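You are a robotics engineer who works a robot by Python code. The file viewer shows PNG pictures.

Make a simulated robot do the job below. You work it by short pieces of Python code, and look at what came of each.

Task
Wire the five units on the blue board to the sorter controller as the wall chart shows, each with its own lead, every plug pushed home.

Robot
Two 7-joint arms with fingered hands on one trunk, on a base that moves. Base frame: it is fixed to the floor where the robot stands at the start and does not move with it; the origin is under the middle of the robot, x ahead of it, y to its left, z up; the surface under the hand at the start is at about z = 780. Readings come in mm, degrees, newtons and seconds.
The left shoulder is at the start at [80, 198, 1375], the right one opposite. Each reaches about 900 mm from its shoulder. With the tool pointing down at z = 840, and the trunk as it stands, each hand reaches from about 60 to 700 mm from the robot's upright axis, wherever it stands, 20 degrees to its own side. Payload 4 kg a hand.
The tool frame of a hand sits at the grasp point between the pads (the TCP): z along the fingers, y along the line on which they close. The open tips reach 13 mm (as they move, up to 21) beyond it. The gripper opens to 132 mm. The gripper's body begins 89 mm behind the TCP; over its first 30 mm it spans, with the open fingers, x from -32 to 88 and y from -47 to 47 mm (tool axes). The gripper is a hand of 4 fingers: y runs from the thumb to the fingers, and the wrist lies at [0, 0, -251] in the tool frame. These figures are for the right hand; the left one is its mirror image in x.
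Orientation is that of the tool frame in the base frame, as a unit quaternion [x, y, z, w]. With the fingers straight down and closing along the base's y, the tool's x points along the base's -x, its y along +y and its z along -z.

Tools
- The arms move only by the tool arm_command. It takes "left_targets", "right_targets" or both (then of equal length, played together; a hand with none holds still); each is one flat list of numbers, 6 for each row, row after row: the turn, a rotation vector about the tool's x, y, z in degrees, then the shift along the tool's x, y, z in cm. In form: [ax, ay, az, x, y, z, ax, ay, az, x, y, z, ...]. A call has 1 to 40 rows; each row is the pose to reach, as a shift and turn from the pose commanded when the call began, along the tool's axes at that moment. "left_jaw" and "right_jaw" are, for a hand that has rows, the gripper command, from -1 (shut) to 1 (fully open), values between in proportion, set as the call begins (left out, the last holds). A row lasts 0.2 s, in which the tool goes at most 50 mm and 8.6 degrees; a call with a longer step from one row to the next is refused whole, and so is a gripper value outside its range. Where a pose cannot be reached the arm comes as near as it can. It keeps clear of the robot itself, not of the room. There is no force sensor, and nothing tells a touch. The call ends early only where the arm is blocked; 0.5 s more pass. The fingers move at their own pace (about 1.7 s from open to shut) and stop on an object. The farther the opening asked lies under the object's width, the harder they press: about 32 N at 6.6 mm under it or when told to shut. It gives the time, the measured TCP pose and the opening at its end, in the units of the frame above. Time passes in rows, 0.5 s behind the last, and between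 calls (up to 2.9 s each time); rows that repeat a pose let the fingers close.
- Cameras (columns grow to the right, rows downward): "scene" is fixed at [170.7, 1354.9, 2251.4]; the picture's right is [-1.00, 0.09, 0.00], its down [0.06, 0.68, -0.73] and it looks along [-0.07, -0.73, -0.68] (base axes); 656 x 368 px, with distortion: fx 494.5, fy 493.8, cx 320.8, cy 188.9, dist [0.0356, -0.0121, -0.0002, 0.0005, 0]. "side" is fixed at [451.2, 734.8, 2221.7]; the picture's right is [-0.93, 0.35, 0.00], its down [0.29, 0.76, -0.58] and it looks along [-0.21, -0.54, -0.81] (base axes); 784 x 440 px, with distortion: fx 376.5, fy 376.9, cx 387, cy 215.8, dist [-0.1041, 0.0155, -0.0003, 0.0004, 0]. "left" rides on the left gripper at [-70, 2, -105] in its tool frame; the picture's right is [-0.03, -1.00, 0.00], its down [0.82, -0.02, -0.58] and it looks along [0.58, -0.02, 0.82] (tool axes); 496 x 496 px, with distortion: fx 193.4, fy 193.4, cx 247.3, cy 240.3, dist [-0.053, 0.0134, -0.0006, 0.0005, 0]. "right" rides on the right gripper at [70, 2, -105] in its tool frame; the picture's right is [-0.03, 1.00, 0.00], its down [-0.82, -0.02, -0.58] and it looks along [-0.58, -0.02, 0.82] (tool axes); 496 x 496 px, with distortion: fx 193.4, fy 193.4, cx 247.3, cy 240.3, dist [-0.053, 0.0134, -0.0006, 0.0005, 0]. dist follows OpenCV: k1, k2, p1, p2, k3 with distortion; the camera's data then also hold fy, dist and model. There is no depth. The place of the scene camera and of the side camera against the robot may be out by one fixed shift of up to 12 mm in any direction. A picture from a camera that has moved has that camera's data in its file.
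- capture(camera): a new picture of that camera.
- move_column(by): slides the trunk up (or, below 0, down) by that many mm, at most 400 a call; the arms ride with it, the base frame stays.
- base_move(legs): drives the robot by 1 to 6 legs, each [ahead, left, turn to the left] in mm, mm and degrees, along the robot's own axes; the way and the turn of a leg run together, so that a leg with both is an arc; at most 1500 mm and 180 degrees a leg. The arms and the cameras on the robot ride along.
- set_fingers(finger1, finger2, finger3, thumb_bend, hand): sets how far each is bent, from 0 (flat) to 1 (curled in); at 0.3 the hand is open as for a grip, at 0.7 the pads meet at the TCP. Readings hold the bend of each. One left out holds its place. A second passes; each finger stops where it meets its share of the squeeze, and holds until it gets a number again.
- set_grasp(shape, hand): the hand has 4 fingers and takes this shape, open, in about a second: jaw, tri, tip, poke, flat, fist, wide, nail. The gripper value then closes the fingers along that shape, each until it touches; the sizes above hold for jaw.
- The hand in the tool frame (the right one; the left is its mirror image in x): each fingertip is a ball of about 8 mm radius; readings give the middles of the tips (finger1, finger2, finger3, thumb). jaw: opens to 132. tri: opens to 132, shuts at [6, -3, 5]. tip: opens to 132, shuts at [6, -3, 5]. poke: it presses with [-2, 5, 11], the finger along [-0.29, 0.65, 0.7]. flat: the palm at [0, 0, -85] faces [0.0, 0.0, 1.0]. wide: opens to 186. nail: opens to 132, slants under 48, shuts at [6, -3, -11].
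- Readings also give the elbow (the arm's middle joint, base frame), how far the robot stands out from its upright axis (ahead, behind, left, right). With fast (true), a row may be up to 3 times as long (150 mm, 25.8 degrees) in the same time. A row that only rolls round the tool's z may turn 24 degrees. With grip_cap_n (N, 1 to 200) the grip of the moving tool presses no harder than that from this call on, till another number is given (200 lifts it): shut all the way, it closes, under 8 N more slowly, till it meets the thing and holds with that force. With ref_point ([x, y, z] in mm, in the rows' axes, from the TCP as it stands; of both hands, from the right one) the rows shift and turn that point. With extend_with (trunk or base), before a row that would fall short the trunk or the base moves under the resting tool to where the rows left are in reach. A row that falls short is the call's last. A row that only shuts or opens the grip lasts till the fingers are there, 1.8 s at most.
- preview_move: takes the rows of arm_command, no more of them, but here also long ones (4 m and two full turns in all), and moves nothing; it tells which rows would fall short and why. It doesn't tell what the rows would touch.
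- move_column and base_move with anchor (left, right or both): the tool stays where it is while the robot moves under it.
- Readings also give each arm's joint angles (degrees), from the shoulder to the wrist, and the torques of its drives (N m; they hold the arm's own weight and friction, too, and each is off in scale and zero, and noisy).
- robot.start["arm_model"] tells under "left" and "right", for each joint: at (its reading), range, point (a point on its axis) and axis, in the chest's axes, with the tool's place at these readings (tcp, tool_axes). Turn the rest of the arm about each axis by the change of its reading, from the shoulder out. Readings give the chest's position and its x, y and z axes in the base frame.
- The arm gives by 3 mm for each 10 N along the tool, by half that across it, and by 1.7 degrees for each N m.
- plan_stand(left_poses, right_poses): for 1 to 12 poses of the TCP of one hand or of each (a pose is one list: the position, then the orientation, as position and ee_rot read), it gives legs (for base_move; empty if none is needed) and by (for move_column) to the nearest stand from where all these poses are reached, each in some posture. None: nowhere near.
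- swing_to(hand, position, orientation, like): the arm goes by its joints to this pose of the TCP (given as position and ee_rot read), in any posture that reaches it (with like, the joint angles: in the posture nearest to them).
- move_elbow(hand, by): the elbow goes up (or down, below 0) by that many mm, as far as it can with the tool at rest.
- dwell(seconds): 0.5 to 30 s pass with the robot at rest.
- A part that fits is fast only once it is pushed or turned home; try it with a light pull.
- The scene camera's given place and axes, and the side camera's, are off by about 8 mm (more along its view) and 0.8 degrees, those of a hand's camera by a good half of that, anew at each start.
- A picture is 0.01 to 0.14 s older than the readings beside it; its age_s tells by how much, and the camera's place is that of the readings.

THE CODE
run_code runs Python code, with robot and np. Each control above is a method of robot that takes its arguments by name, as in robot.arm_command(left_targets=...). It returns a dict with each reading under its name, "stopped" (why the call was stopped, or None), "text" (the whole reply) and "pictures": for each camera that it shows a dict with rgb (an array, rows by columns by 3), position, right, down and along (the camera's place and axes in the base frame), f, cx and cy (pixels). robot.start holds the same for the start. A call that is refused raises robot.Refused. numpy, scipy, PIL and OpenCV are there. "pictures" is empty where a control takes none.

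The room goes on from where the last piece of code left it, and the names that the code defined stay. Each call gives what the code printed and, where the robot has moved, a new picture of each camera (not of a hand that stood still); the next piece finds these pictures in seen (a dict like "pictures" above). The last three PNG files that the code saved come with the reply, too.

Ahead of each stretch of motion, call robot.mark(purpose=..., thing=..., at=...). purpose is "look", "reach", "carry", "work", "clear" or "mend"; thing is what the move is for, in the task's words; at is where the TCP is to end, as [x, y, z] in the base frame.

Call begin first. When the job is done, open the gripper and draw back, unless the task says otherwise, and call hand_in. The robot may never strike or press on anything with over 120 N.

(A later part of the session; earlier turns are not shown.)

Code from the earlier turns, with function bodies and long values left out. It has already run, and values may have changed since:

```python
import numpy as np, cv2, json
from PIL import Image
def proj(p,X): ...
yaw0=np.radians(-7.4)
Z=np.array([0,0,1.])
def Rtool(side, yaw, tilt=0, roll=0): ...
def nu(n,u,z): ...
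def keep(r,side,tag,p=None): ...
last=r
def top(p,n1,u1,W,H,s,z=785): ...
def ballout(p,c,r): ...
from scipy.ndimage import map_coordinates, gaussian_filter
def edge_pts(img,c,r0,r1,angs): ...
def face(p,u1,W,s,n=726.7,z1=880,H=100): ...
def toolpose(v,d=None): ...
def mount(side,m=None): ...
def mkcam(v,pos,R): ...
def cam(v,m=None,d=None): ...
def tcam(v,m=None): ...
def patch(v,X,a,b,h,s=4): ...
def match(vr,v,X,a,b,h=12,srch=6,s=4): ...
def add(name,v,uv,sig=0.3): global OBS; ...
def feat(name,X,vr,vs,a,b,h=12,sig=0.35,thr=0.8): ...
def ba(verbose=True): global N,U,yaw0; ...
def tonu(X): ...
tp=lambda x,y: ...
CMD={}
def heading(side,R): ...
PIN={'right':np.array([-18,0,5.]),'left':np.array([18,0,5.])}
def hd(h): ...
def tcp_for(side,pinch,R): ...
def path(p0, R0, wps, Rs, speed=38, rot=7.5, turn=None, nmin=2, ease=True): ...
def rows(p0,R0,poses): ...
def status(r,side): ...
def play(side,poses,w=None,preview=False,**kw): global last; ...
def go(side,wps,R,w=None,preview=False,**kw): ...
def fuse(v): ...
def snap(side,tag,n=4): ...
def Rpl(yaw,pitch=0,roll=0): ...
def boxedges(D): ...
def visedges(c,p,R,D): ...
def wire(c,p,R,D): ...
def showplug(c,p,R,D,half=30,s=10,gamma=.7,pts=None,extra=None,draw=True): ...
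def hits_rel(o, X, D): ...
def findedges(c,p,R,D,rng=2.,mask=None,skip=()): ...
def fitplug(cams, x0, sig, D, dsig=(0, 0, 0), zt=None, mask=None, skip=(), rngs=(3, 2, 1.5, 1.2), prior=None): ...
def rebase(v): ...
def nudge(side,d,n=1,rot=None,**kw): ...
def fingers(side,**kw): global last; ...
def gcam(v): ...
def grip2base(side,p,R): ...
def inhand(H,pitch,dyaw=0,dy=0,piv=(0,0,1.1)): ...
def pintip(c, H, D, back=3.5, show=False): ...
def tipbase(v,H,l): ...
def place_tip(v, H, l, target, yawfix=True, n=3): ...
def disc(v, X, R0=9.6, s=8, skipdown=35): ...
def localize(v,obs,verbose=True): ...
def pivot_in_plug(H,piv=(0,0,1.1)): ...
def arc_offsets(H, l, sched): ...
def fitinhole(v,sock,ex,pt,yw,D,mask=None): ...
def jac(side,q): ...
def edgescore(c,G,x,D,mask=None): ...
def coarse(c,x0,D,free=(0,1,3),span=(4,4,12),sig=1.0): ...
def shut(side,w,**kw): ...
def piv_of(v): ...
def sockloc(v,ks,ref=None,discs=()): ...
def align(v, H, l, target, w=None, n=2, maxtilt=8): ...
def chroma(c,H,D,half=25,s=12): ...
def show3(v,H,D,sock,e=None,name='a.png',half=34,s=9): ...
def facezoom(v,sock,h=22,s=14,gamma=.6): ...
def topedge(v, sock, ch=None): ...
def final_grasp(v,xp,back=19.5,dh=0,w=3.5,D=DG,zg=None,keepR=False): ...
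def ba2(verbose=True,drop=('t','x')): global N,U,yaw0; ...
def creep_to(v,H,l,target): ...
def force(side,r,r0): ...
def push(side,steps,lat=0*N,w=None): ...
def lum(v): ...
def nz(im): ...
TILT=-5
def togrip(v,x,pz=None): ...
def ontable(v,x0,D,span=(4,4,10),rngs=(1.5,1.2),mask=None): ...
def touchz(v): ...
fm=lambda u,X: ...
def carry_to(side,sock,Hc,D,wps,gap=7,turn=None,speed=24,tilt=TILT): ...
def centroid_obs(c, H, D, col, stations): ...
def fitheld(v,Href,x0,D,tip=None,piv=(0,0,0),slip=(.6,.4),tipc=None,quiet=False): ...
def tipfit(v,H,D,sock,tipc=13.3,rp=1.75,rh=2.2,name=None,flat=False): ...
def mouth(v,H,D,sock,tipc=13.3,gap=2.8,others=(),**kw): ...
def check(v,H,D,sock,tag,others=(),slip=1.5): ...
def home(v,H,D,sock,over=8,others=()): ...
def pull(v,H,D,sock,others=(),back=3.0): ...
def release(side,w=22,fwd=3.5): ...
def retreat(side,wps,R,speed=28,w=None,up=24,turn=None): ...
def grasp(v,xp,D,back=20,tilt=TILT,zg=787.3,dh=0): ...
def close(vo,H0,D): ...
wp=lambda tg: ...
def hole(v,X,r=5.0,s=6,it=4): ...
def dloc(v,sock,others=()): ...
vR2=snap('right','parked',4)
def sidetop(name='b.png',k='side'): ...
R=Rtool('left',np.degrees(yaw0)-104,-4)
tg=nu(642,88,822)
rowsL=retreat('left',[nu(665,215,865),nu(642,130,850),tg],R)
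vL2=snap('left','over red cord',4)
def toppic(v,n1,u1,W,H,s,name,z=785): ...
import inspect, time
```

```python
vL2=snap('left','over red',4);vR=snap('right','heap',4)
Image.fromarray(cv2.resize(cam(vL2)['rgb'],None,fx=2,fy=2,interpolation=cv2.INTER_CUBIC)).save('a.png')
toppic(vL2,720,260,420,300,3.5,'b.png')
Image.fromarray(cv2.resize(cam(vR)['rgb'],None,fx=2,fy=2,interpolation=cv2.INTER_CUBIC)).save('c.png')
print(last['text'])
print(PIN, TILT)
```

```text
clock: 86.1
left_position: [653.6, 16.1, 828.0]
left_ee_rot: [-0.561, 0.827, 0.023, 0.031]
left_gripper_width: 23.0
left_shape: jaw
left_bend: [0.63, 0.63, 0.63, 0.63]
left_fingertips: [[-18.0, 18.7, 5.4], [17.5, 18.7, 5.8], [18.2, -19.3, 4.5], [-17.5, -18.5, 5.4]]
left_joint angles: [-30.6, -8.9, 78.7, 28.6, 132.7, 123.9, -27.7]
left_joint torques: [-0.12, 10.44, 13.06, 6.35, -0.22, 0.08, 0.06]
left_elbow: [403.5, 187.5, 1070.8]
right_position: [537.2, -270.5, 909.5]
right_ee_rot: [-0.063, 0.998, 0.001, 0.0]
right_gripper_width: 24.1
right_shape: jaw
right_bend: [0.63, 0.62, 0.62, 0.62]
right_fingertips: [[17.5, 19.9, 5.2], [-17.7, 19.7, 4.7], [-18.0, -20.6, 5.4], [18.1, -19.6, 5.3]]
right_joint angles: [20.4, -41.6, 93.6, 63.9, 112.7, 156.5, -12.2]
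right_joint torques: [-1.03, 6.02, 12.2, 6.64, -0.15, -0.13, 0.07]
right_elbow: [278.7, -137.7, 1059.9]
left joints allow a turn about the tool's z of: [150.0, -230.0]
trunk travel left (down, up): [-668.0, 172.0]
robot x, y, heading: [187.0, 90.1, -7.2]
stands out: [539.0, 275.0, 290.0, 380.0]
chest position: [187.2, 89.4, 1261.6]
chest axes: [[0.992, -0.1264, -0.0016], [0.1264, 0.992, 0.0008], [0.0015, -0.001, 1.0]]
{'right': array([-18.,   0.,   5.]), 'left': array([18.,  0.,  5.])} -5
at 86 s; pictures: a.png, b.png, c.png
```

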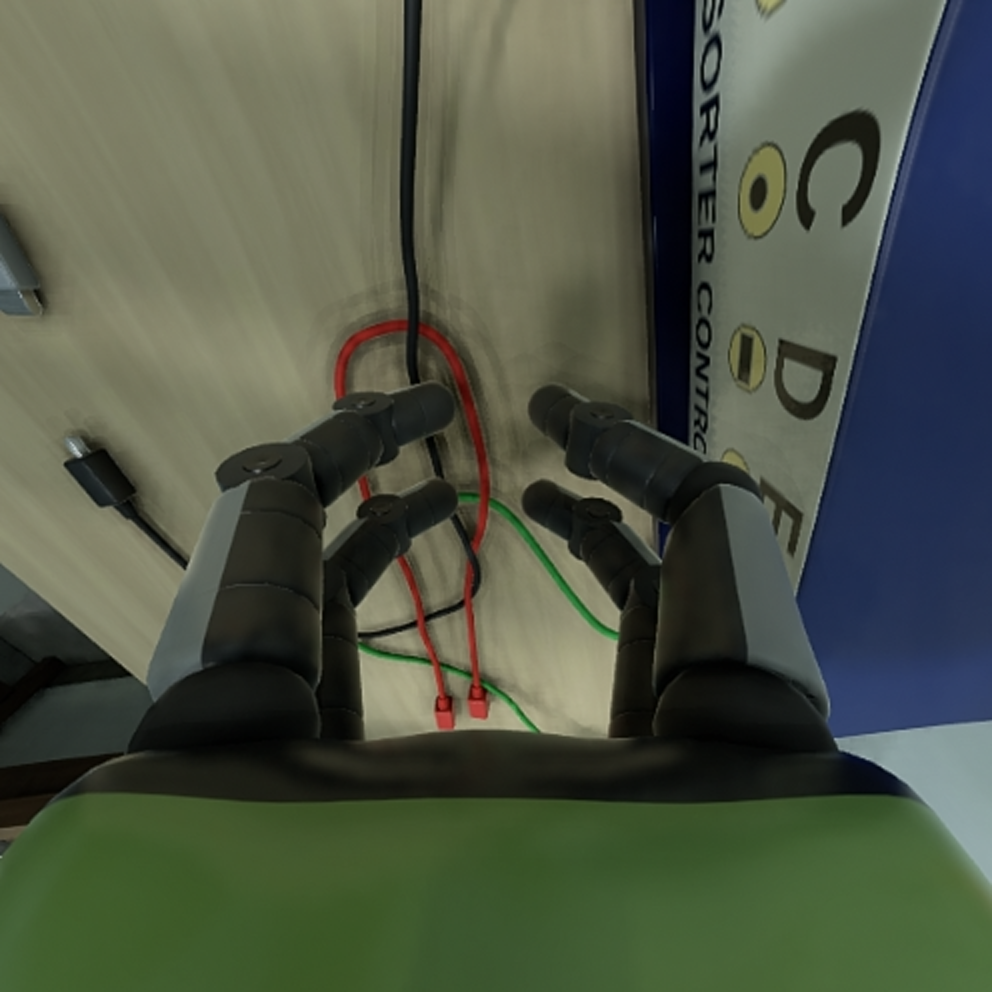

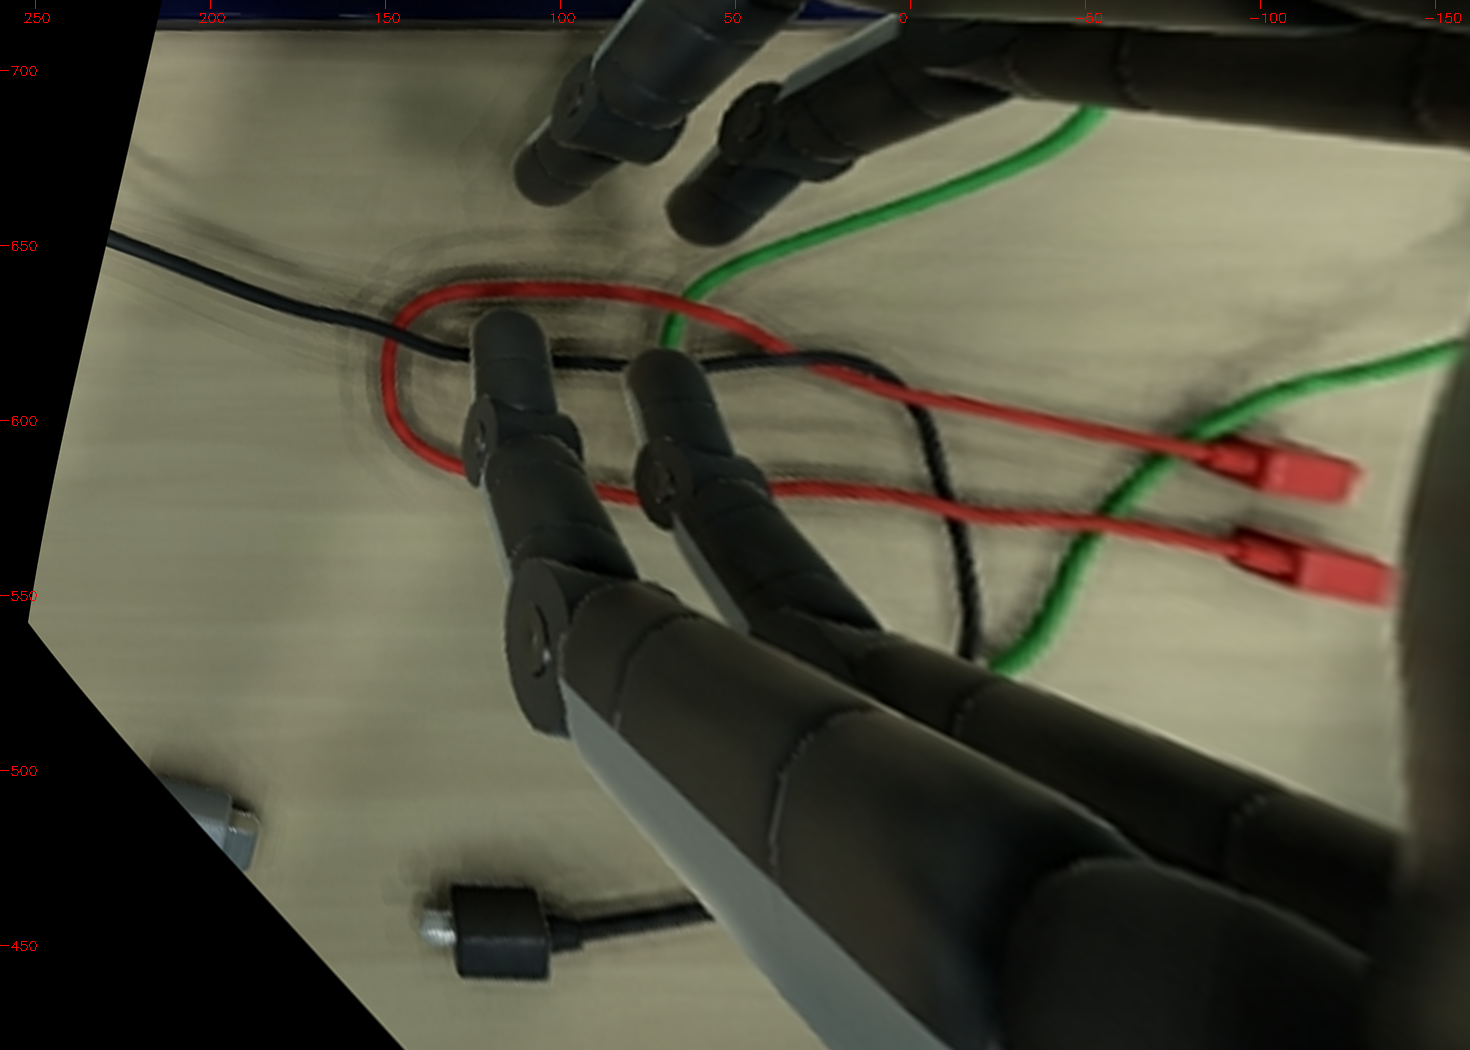

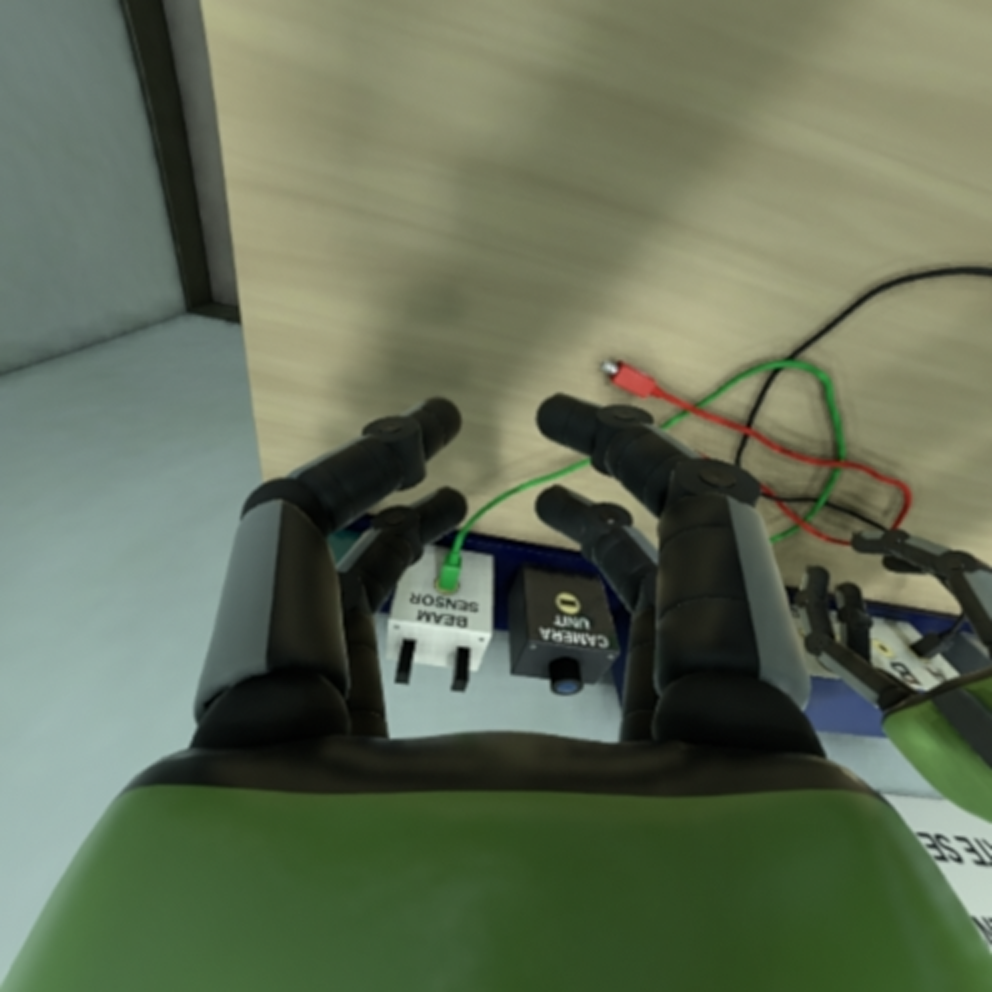

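```python
print(tonu(cam(vL2)['position']),tonu(cam(vR)['position']))
vL2=snap('left','over red',8);vR=snap('right','heap',8)
def trace_n(v,us,n0,n1,z,col):
    out=[]
    ns=np.arange(n0,n1,.25);c=cam(v);rgb=c['rgb'].astype(float)
    for u_ in us:
        uv=np.array([proj(c,nu(n_,u_,z)) for n_ in ns])
        px=np.stack([map_coordinates(rgb[...,k],[uv[:,1],uv[:,0]],order=1) for k in range(3)],1)
        s=(px[:,0]-px[:,1])/(px.sum(1)+30) if col=='red' else (px[:,1]-px[:,0])/(px.sum(1)+30)
        w=np.clip(s-.5*(s.max()+np.median(s)),0,None);out.append((w*ns).sum()/w.sum())
    return np.array(out)
us=np.arange(50,130,10)
for z in (782.6,786,790,794):
    a=trace_n(vL2,us,620,650,z,'red');b=trace_n(vR,us,615,650,z,'red')
    print(z,a.round(1),(b-a).round(1))
us=np.arange(-40,130,20)
for z in (782.6,786,790):
    a=trace_n(vL2,us,560,595,z,'red');b=trace_n(vR,us,560,595,z,'red')
    print('r2',z,a.round(1),(b-a).round(1))
toppic(vR,700,200,360,280,4,'c.png',z=786)
Image.fromarray(cv2.resize(cam(vL2)['rgb'][150:380,150:330],None,fx=5,fy=5,interpolation=cv2.INTER_CUBIC)).save('a.png')
```

```text
[660.58618892 163.33307118 939.95168744] [ 497.25997832 -214.04370164 1018.43360237]
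782.6 [627.6 631.  634.1 635.8 636.7 637.  637.1 636.8] [ 0.6  2.   2.8  5.1  7.7 10.3 11.7 12.6]
786 [627.2 631.  634.2 636.  637.2 637.5 637.6 637.3] [ 1.1  1.5  2.4  4.4  6.5  8.9 10.7 11.5]
790 [626.5 630.9 634.2 636.3 637.6 638.  638.2 638. ] [1.7 1.  1.8 3.3 5.  7.  8.3 8.7]
794 [625.6 630.7 634.1 636.6 638.  638.7 638.9 638.7] [2.1 1.1 1.5 2.1 3.5 4.9 5.2 5.5]
r2 782.6 [570.7 572.2 576.9 579.1 580.2 572.9 577.1 590.3 562.9] [ 3.4  3.4  3.4  5.3  5.9 11.8  5.2 -6.  24.3]
r2 786 [572.3 573.6 578.  580.6 581.2 565.7 578.5 591.6 562.4] [ 1.   1.4  2.   2.9  3.8 17.   2.4 -7.4 23.8]
r2 790 [574.2 575.4 579.3 582.3 583.2 566.5 580.  588.8 564.6] [-2.  -0.6  0.3  0.3  0.1 14.4 -0.3 -5.  21. ]
at 86 s; pictures: c.png, a.png
```

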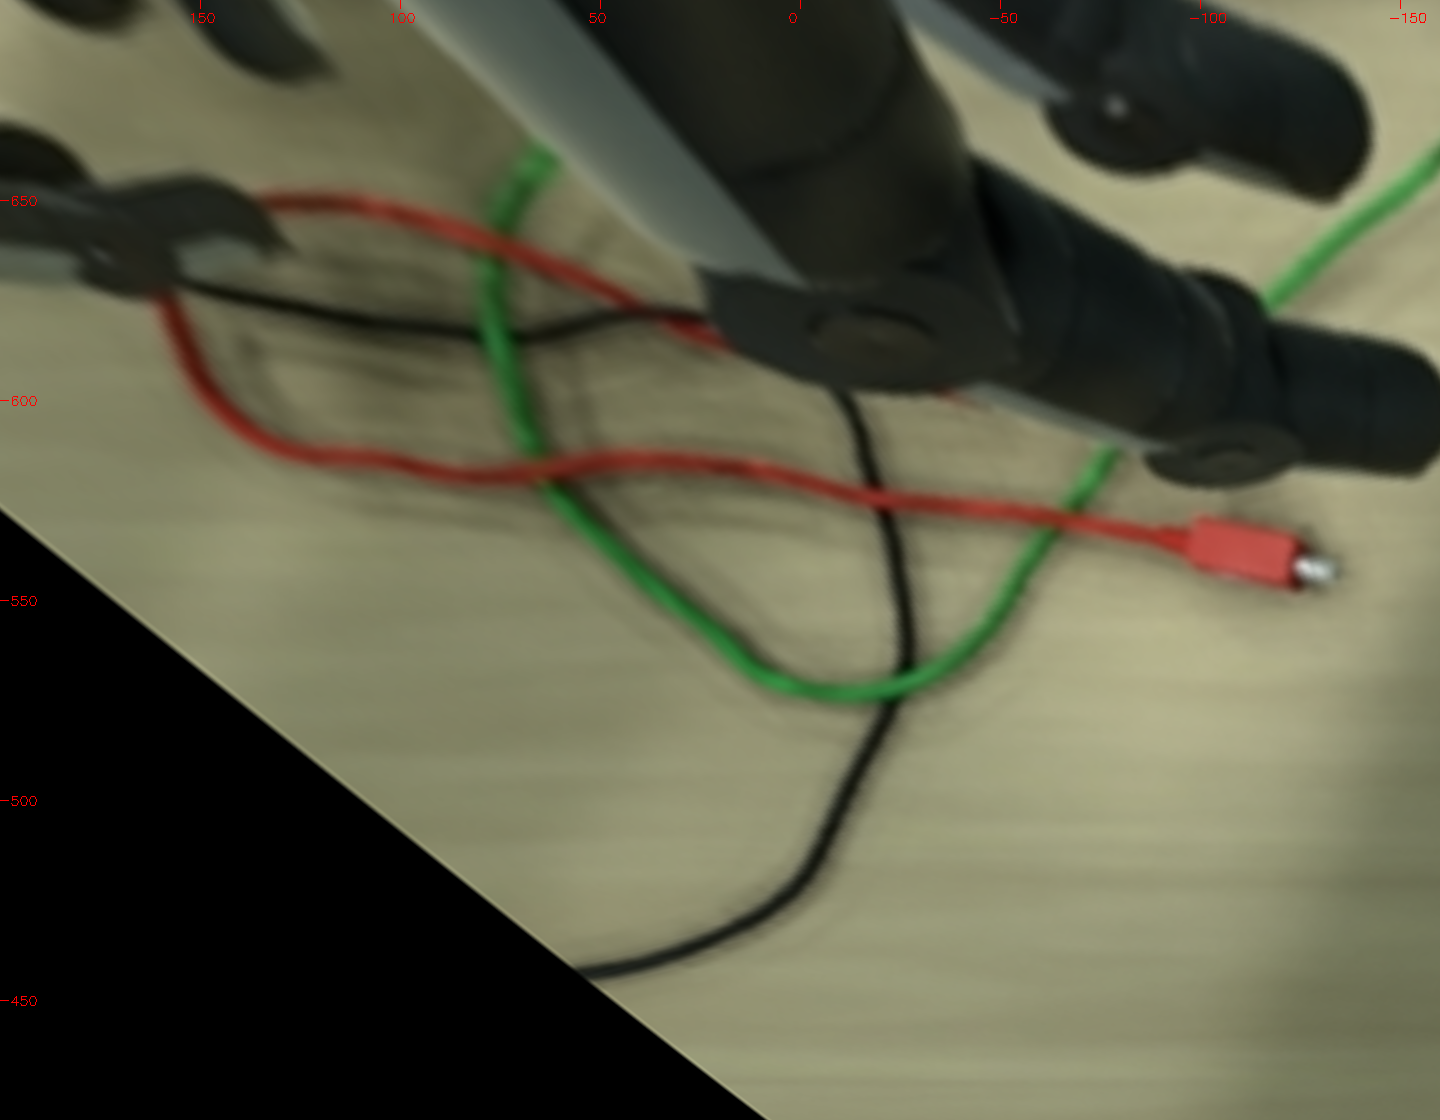

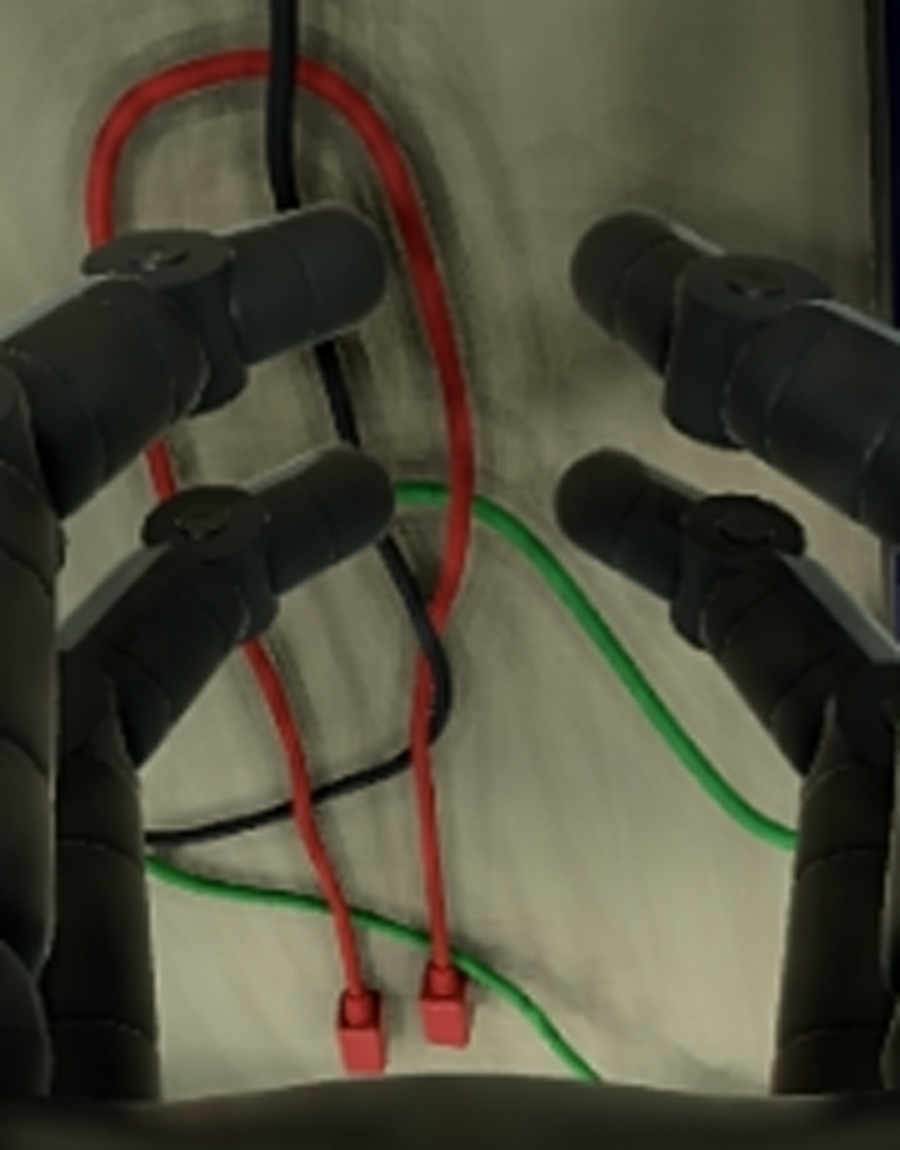

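```python
us=np.arange(70,131,10)
for z in (797,800,803):
    a=trace_n(vL2,us,620,650,z,'red');b=trace_n(vR,us,615,655,z,'red');print(z,a.round(1),(b-a).round(1))
y0=np.degrees(yaw0)
Rg_=Rtool('left',y0-95.5,-5);g=nu(637,83,796.5)
# preview of the lift afterwards
p0,R0=tcp_for('left',g,Rg_),Rg_
for roll in (0,20,35,-20,-35):
    R=Rtool('left',y0-95.5,-5,roll);print(roll,tonu(R[:,2]).round(2),play('left',[(tcp_for('left',nu(665,125,1010),R),R)],preview=True)['text'][:300])
robot.mark(purpose='reach',thing='red lead cord, to free it from the black lead',at=p0.tolist())
go('left',[nu(638,84.5,812),g],Rg_,w=13,speed=8)
v=snap('left','at red cord',4);vR=snap('right','heap',6)
Image.fromarray(cv2.resize(cam(v)['rgb'][130:380,130:360],None,fx=4,fy=4,interpolation=cv2.INTER_CUBIC)).save('a.png')
Image.fromarray(cv2.resize(cam(vR)['rgb'][170:340,326:496],None,fx=6,fy=6,interpolation=cv2.INTER_CUBIC)).save('c.png')
```

```text
797 [633.9 636.8 638.4 639.  639.3 639.2 638.8] [ 1.   1.2  2.   2.9  2.8  3.8 -4.6]
800 [633.8 636.9 638.6 639.5 639.7 639.7 639.3] [  0.5   0.2   0.7   0.7   0.6   5.3 -23.4]
803 [633.9 637.1 638.9 639.9 640.1 640.1 639.8] [ -0.3  -0.9  -0.9  -1.7  -1.4   4.5 -24.1]
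0 [ 0.01  0.09 -1.  ] left hand would fall short: row 1 (row 1: joint 3, 6 at its end (1 is at the shoulder); short by 19.0 mm and 1.0 degrees; the last pose is in reach with the trunk moved by 50.0 mm; with extend_with the robot looks for a place from which the rows are in reach)
left fingertips at the last pose, as now
20 [ 0.35  0.05 -0.94] every row is in reach
left fingertips at the last pose, as now bent (base frame): [[664.0, 72.0, 1006.0], [657.0, 37.0, 1003.0], [692.0, 28.0, 1016.0], [699.0, 63.0, 1019.0]]
35 [ 0.58  0.03 -0.82] every row is in reach
left fingertips at the last pose, as now bent (base frame): [[666.0, 71.0, 1001.0], [659.0, 36.0, 998.0], [690.0, 29.0, 1020.0], [696.0, 64.0, 1023.0]]
-20 [-0.33  0.12 -0.94] left hand would fall short: row 1 (row 1: joint 4, 6 at its end (1 is at the shoulder); short by 58.0 mm and 6.0 degrees; the last pose is in reach with the trunk moved by 100.0 mm; with extend_with the robot looks for a place from which the rows are in reach)
left fingertips at the last pose, as no
-35 [-0.56  0.14 -0.82] left hand would fall short: row 1 (row 1: joint 4, 6 at its end (1 is at the shoulder); short by 87.0 mm and 16.0 degrees; the last pose is in reach with the trunk moved by 150.0 mm; with extend_with the robot looks for a place from which the rows are in reach)
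left fingertips at the last pose, as n
t=87.5 stop=None left pinch nu=[636.82  82.1  797.38] head=-103.32 zax=[ 0.0096  0.0906 -0.9958] w=12.8 meas-cmd=[-0.16 -0.93  0.95] rot=[ 0.22 -0.06 -0.08]
  tips [[-17.7, 14.3, 4.8], [18.1, 12.9, 4.7], [18.1, -13.5, 4.9], [-17.3, -15.4, 4.7]] bend [0.66, 0.66, 0.66, 0.66]
  q [-31.9, -8.5, 73.7, 30.9, 133.3, 121.6, -16.6] tau [-0.12, 11.07, 12.91, 5.83, -0.3, 0.1, 0.0] chest z 1261.6
at 87 s; pictures: scene, left, side, a.png, c.png
```

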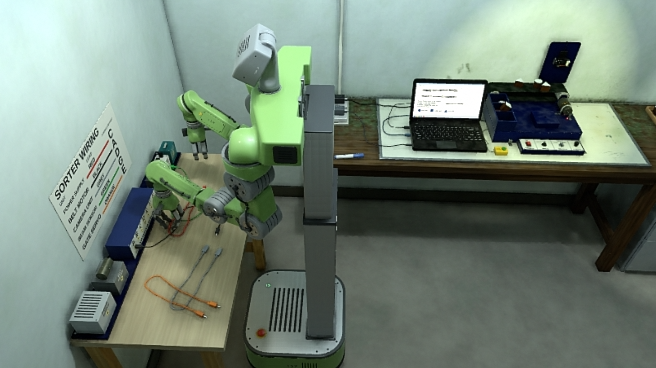

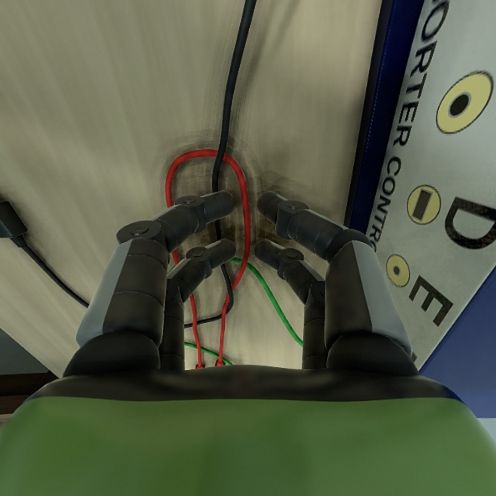

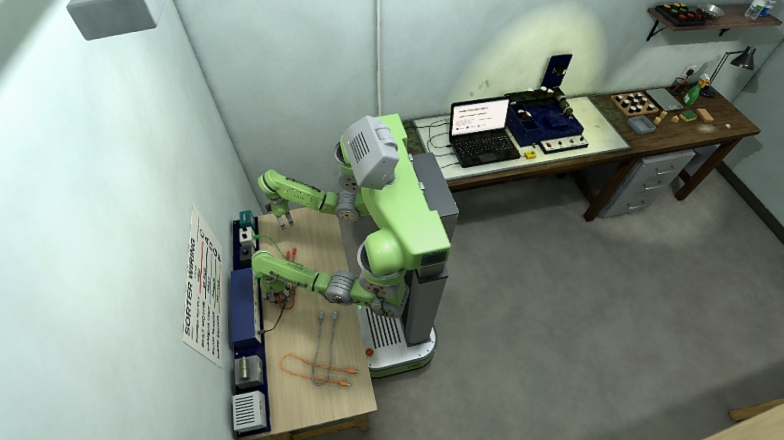

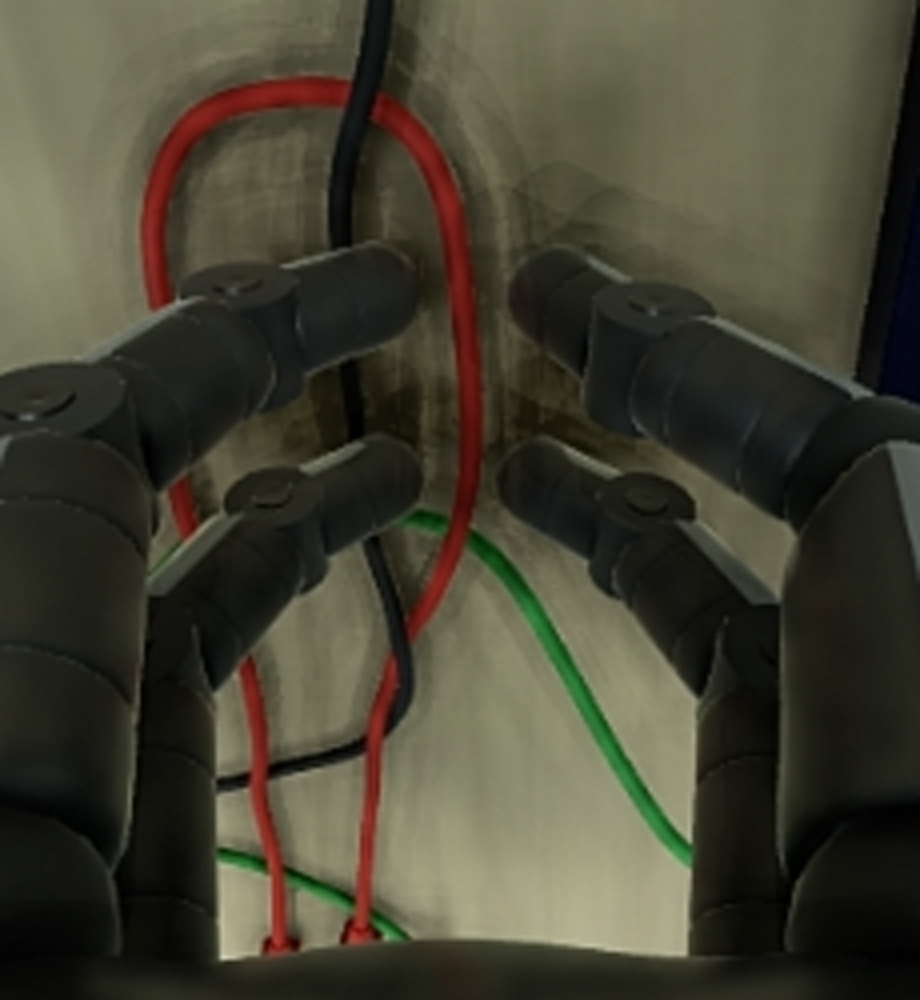

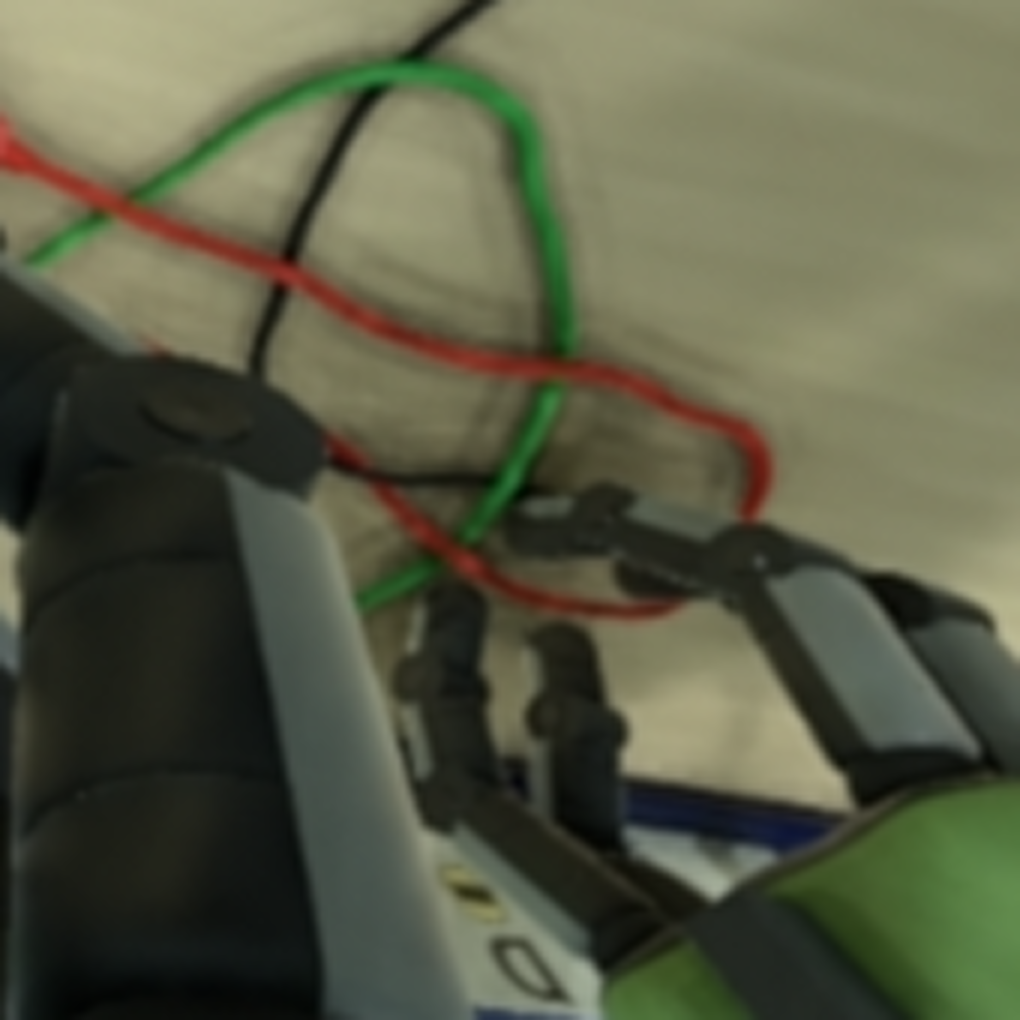

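```python
shut('left',0)
v=snap('left','red cord held',4);vR=snap('right','heap',6)
Image.fromarray(cv2.resize(cam(v)['rgb'][130:380,130:360],None,fx=4,fy=4,interpolation=cv2.INTER_CUBIC)).save('a.png')
Image.fromarray(cv2.resize(cam(vR)['rgb'][170:340,326:496],None,fx=6,fy=6,interpolation=cv2.INTER_CUBIC)).save('c.png')
```

```text
t=88.6 stop=None left pinch nu=[636.99  82.14 797.46] head=-103.42 zax=[ 0.0082  0.092  -0.9957] w=0.0 meas-cmd=[ 0.04 -0.9   1.05] rot=[ 0.3   0.02 -0.16]
  tips [[-17.5, 10.1, 6.9], [18.1, 8.0, 8.1], [18.8, -8.3, 8.5], [-17.4, -7.5, 7.5]] bend [0.68, 0.69, 0.69, 0.7]
  q [-31.9, -8.5, 73.7, 30.9, 133.4, 121.6, -16.6] tau [-0.65, 10.66, 12.72, 6.04, -0.25, 0.07, 0.03] chest z 1261.6
at 89 s; pictures: scene, left, side, a.png, c.png
```

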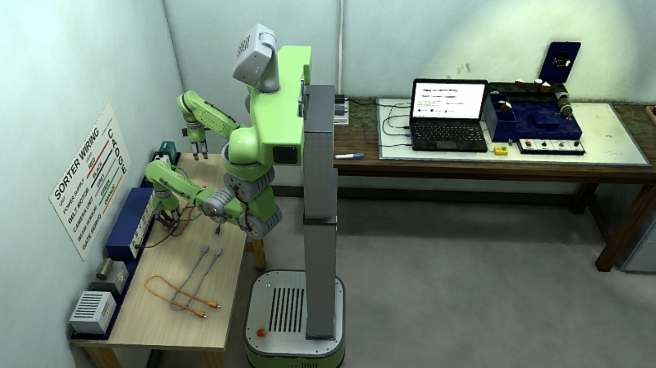

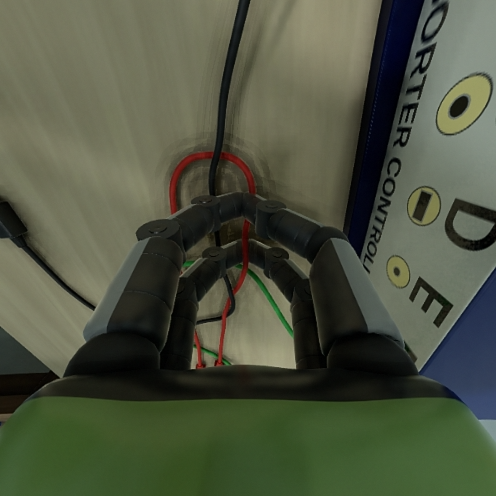

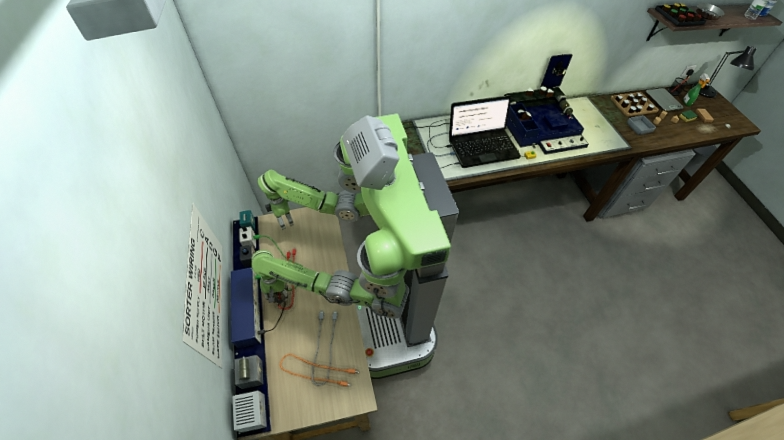

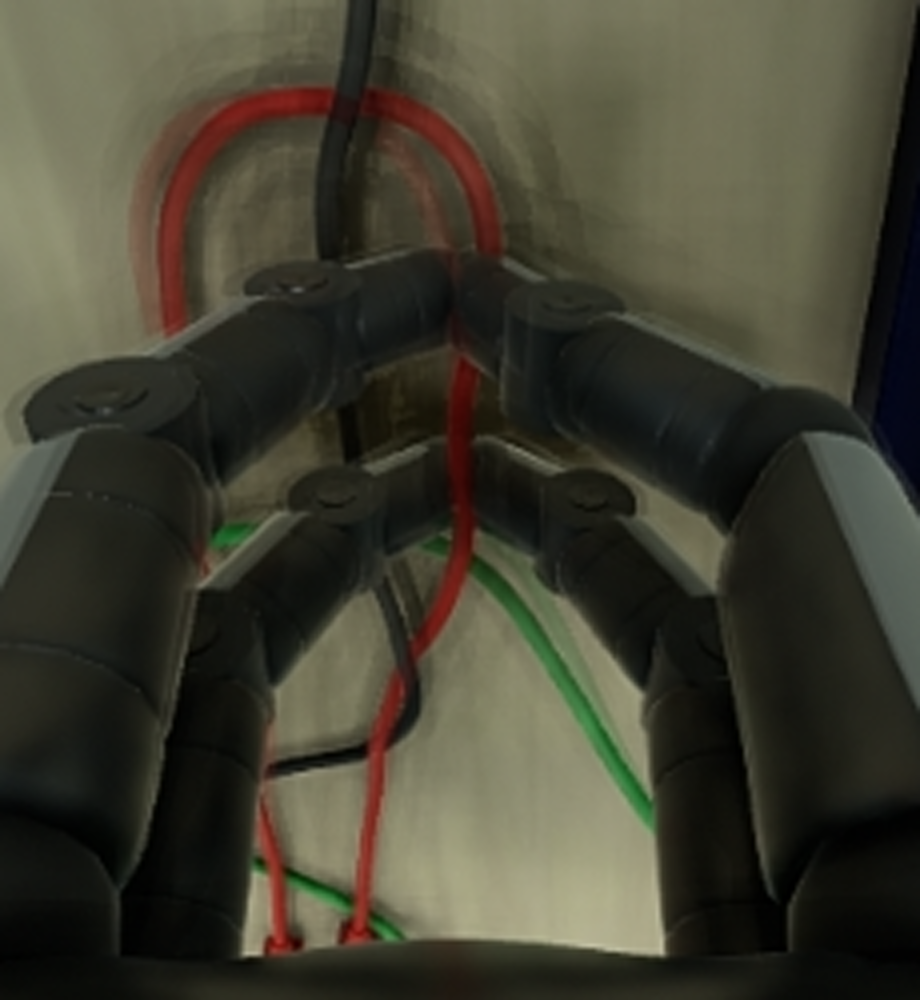

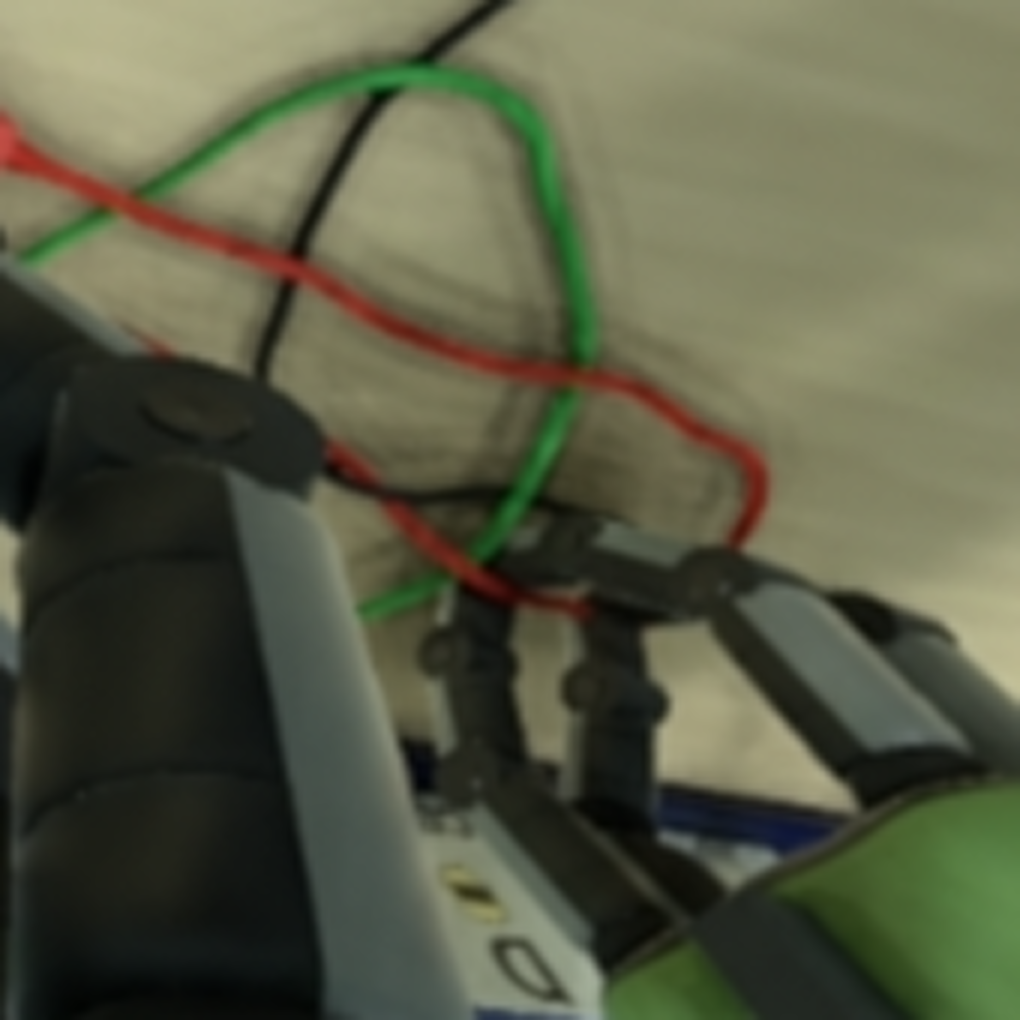

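```python
def both(tag,zoomL=None):
    global v,vR
    v=snap('left',tag,3);vR=snap('right',tag,4)
    Image.fromarray(cv2.resize(cam(v)['rgb'][:400,48:448],None,fx=2.5,fy=2.5,interpolation=cv2.INTER_CUBIC)).save('a.png')
    Image.fromarray(cv2.resize(cam(vR)['rgb'][100:400,246:496],None,fx=4,fy=4,interpolation=cv2.INTER_CUBIC)).save('c.png')
R=Rtool('left',y0-95.5,-5,8)
wps=[nu(644,100,822),nu(662,160,885)]
print(go('left',wps,R,speed=16,preview=True)['text'][:200])
robot.mark(purpose='work',thing='red lead: draw its end out from under the black lead',at=tcp_for('left',wps[-1],R).tolist())
go('left',wps,R,speed=16)
both('red lifted')
```

```text
every row is in reach
left fingertips at the last pose, as now bent (base frame): [[680.0, 104.0, 887.0], [674.0, 68.0, 884.0], [680.0, 67.0, 885.0], [686.0, 102.0, 889.0]]
t=91.5 stop=None left pinch nu=[660.45 158.89 884.53] head=-102.67 zax=[ 0.1464  0.0779 -0.9862] w=0.0 meas-cmd=[-1.51 -1.15 -0.39] rot=[ 0.27  0.01 -0.12]
  tips [[-17.3, 5.1, 5.2], [17.6, 3.2, 5.4], [18.1, -4.1, 4.7], [-17.4, -2.3, 4.1]] bend [0.71, 0.72, 0.72, 0.7]
  q [-23.1, -20.5, 84.7, 48.0, 122.6, 134.1, -34.9] tau [-0.57, 9.48, 13.1, 6.02, -0.52, -0.13, 0.01] chest z 1255.5
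at 92 s; pictures: scene, left, side, a.png, c.png
```

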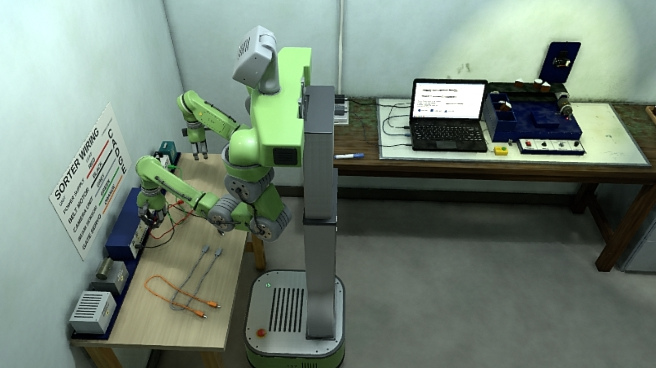

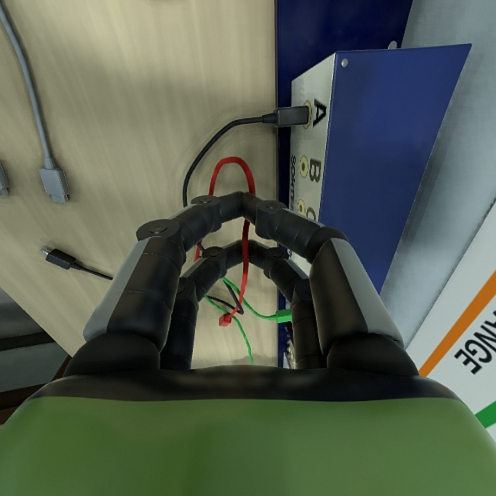

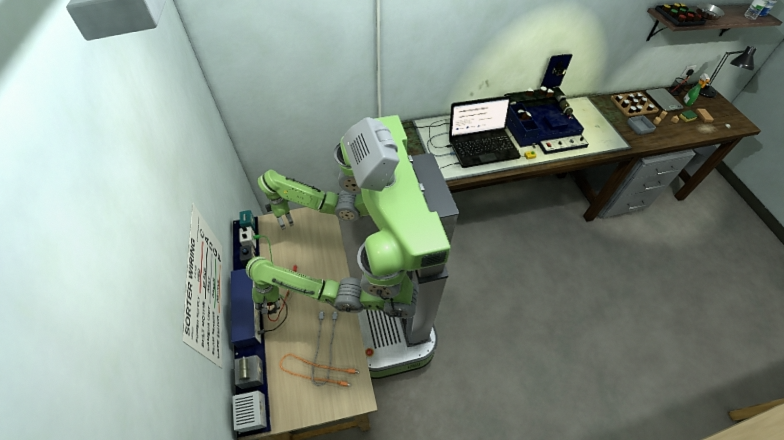

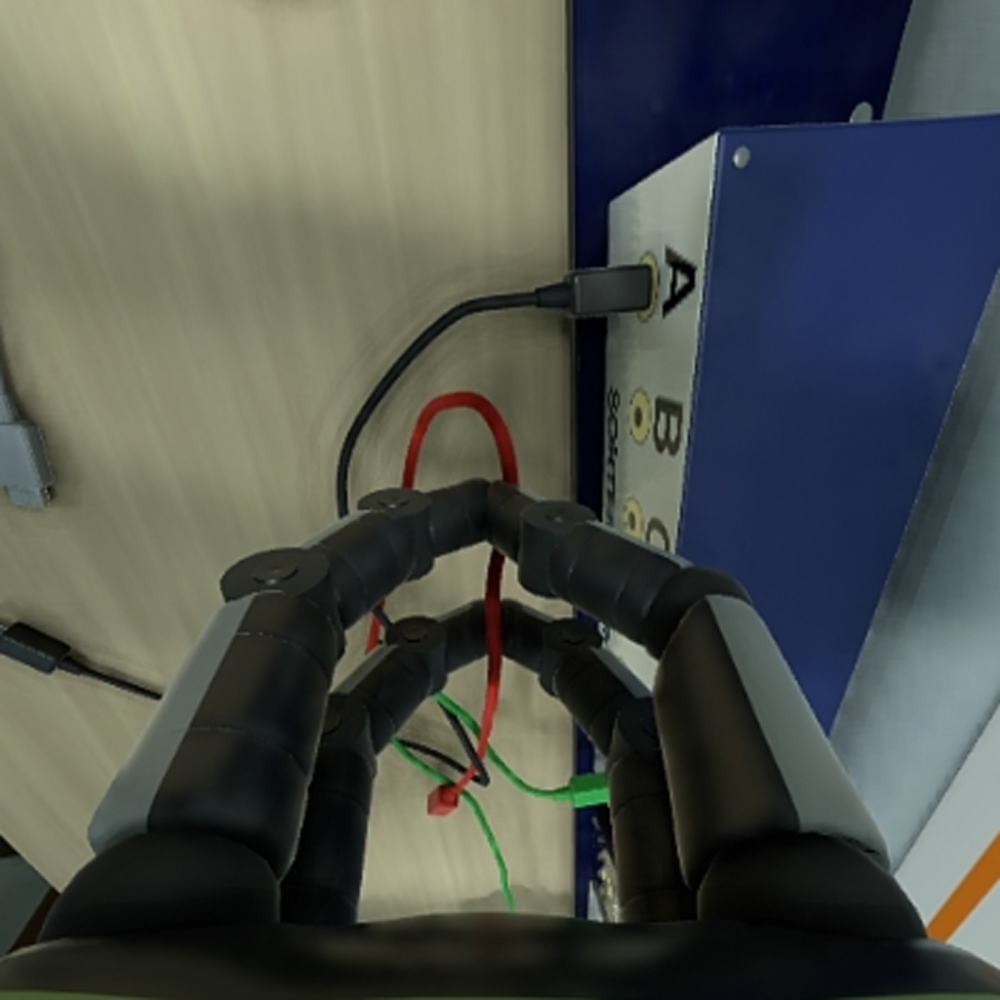

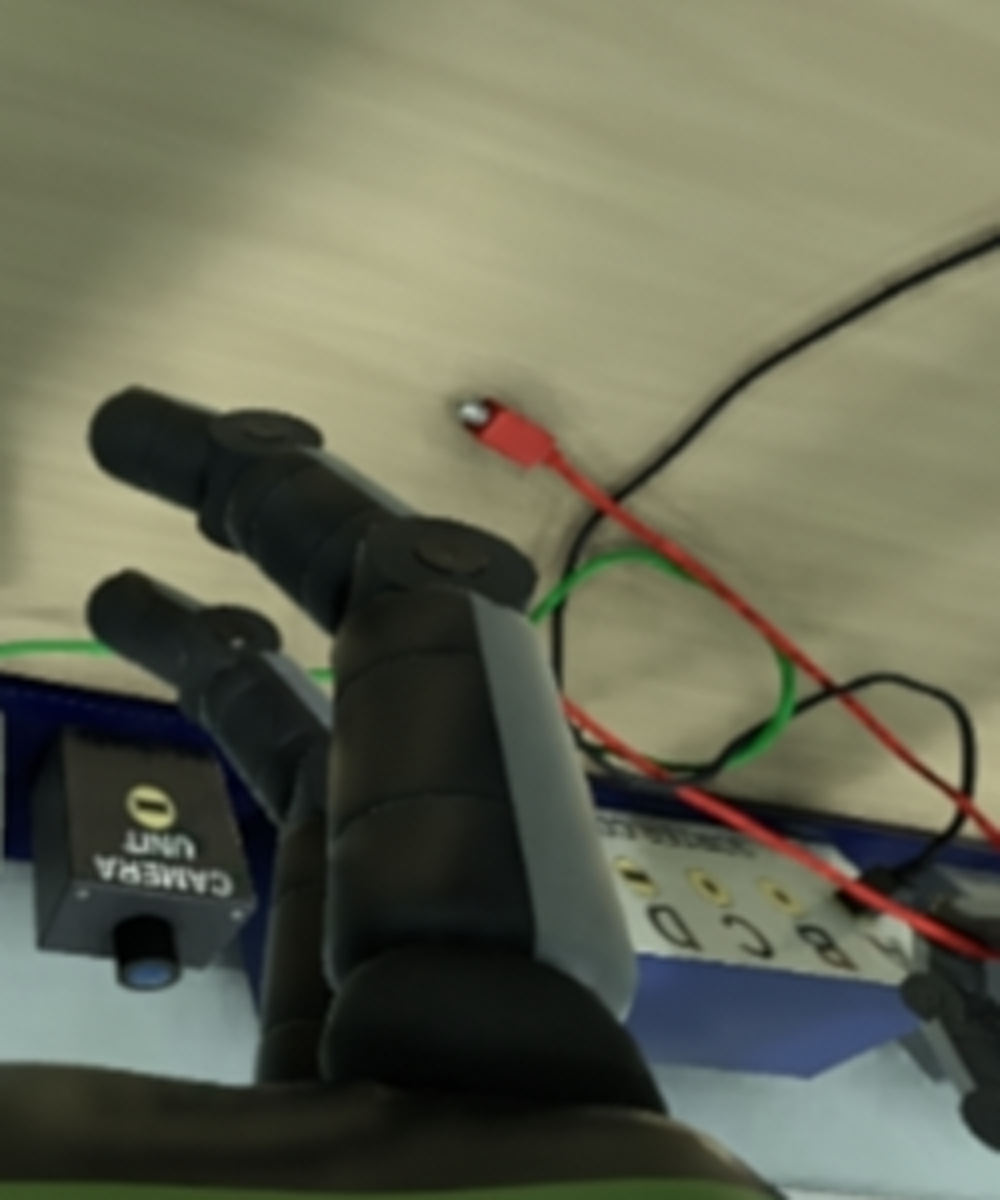

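```python
v=snap('left','red lifted',8)
Image.fromarray(cv2.resize(cam(v)['rgb'][220:350,175:315],None,fx=8,fy=8,interpolation=cv2.INTER_CUBIC)).save('a.png')
ps=[robot.capture(camera='side')['pictures']['side'] for _ in range(6)];im=np.mean([p['rgb'].astype(float) for p in ps],0).astype(np.uint8)
Image.fromarray(cv2.resize(im[220:350,230:350],None,fx=8,fy=8,interpolation=cv2.INTER_CUBIC)).save('b.png')
ps=[robot.capture(camera='scene')['pictures']['scene'] for _ in range(6)];im=np.mean([p['rgb'].astype(float) for p in ps],0).astype(np.uint8)
Image.fromarray(cv2.resize(im[160:270,120:240],None,fx=8,fy=8,interpolation=cv2.INTER_CUBIC)).save('c.png')
```

```text
at 92 s; pictures: a.png, b.png, c.png
```

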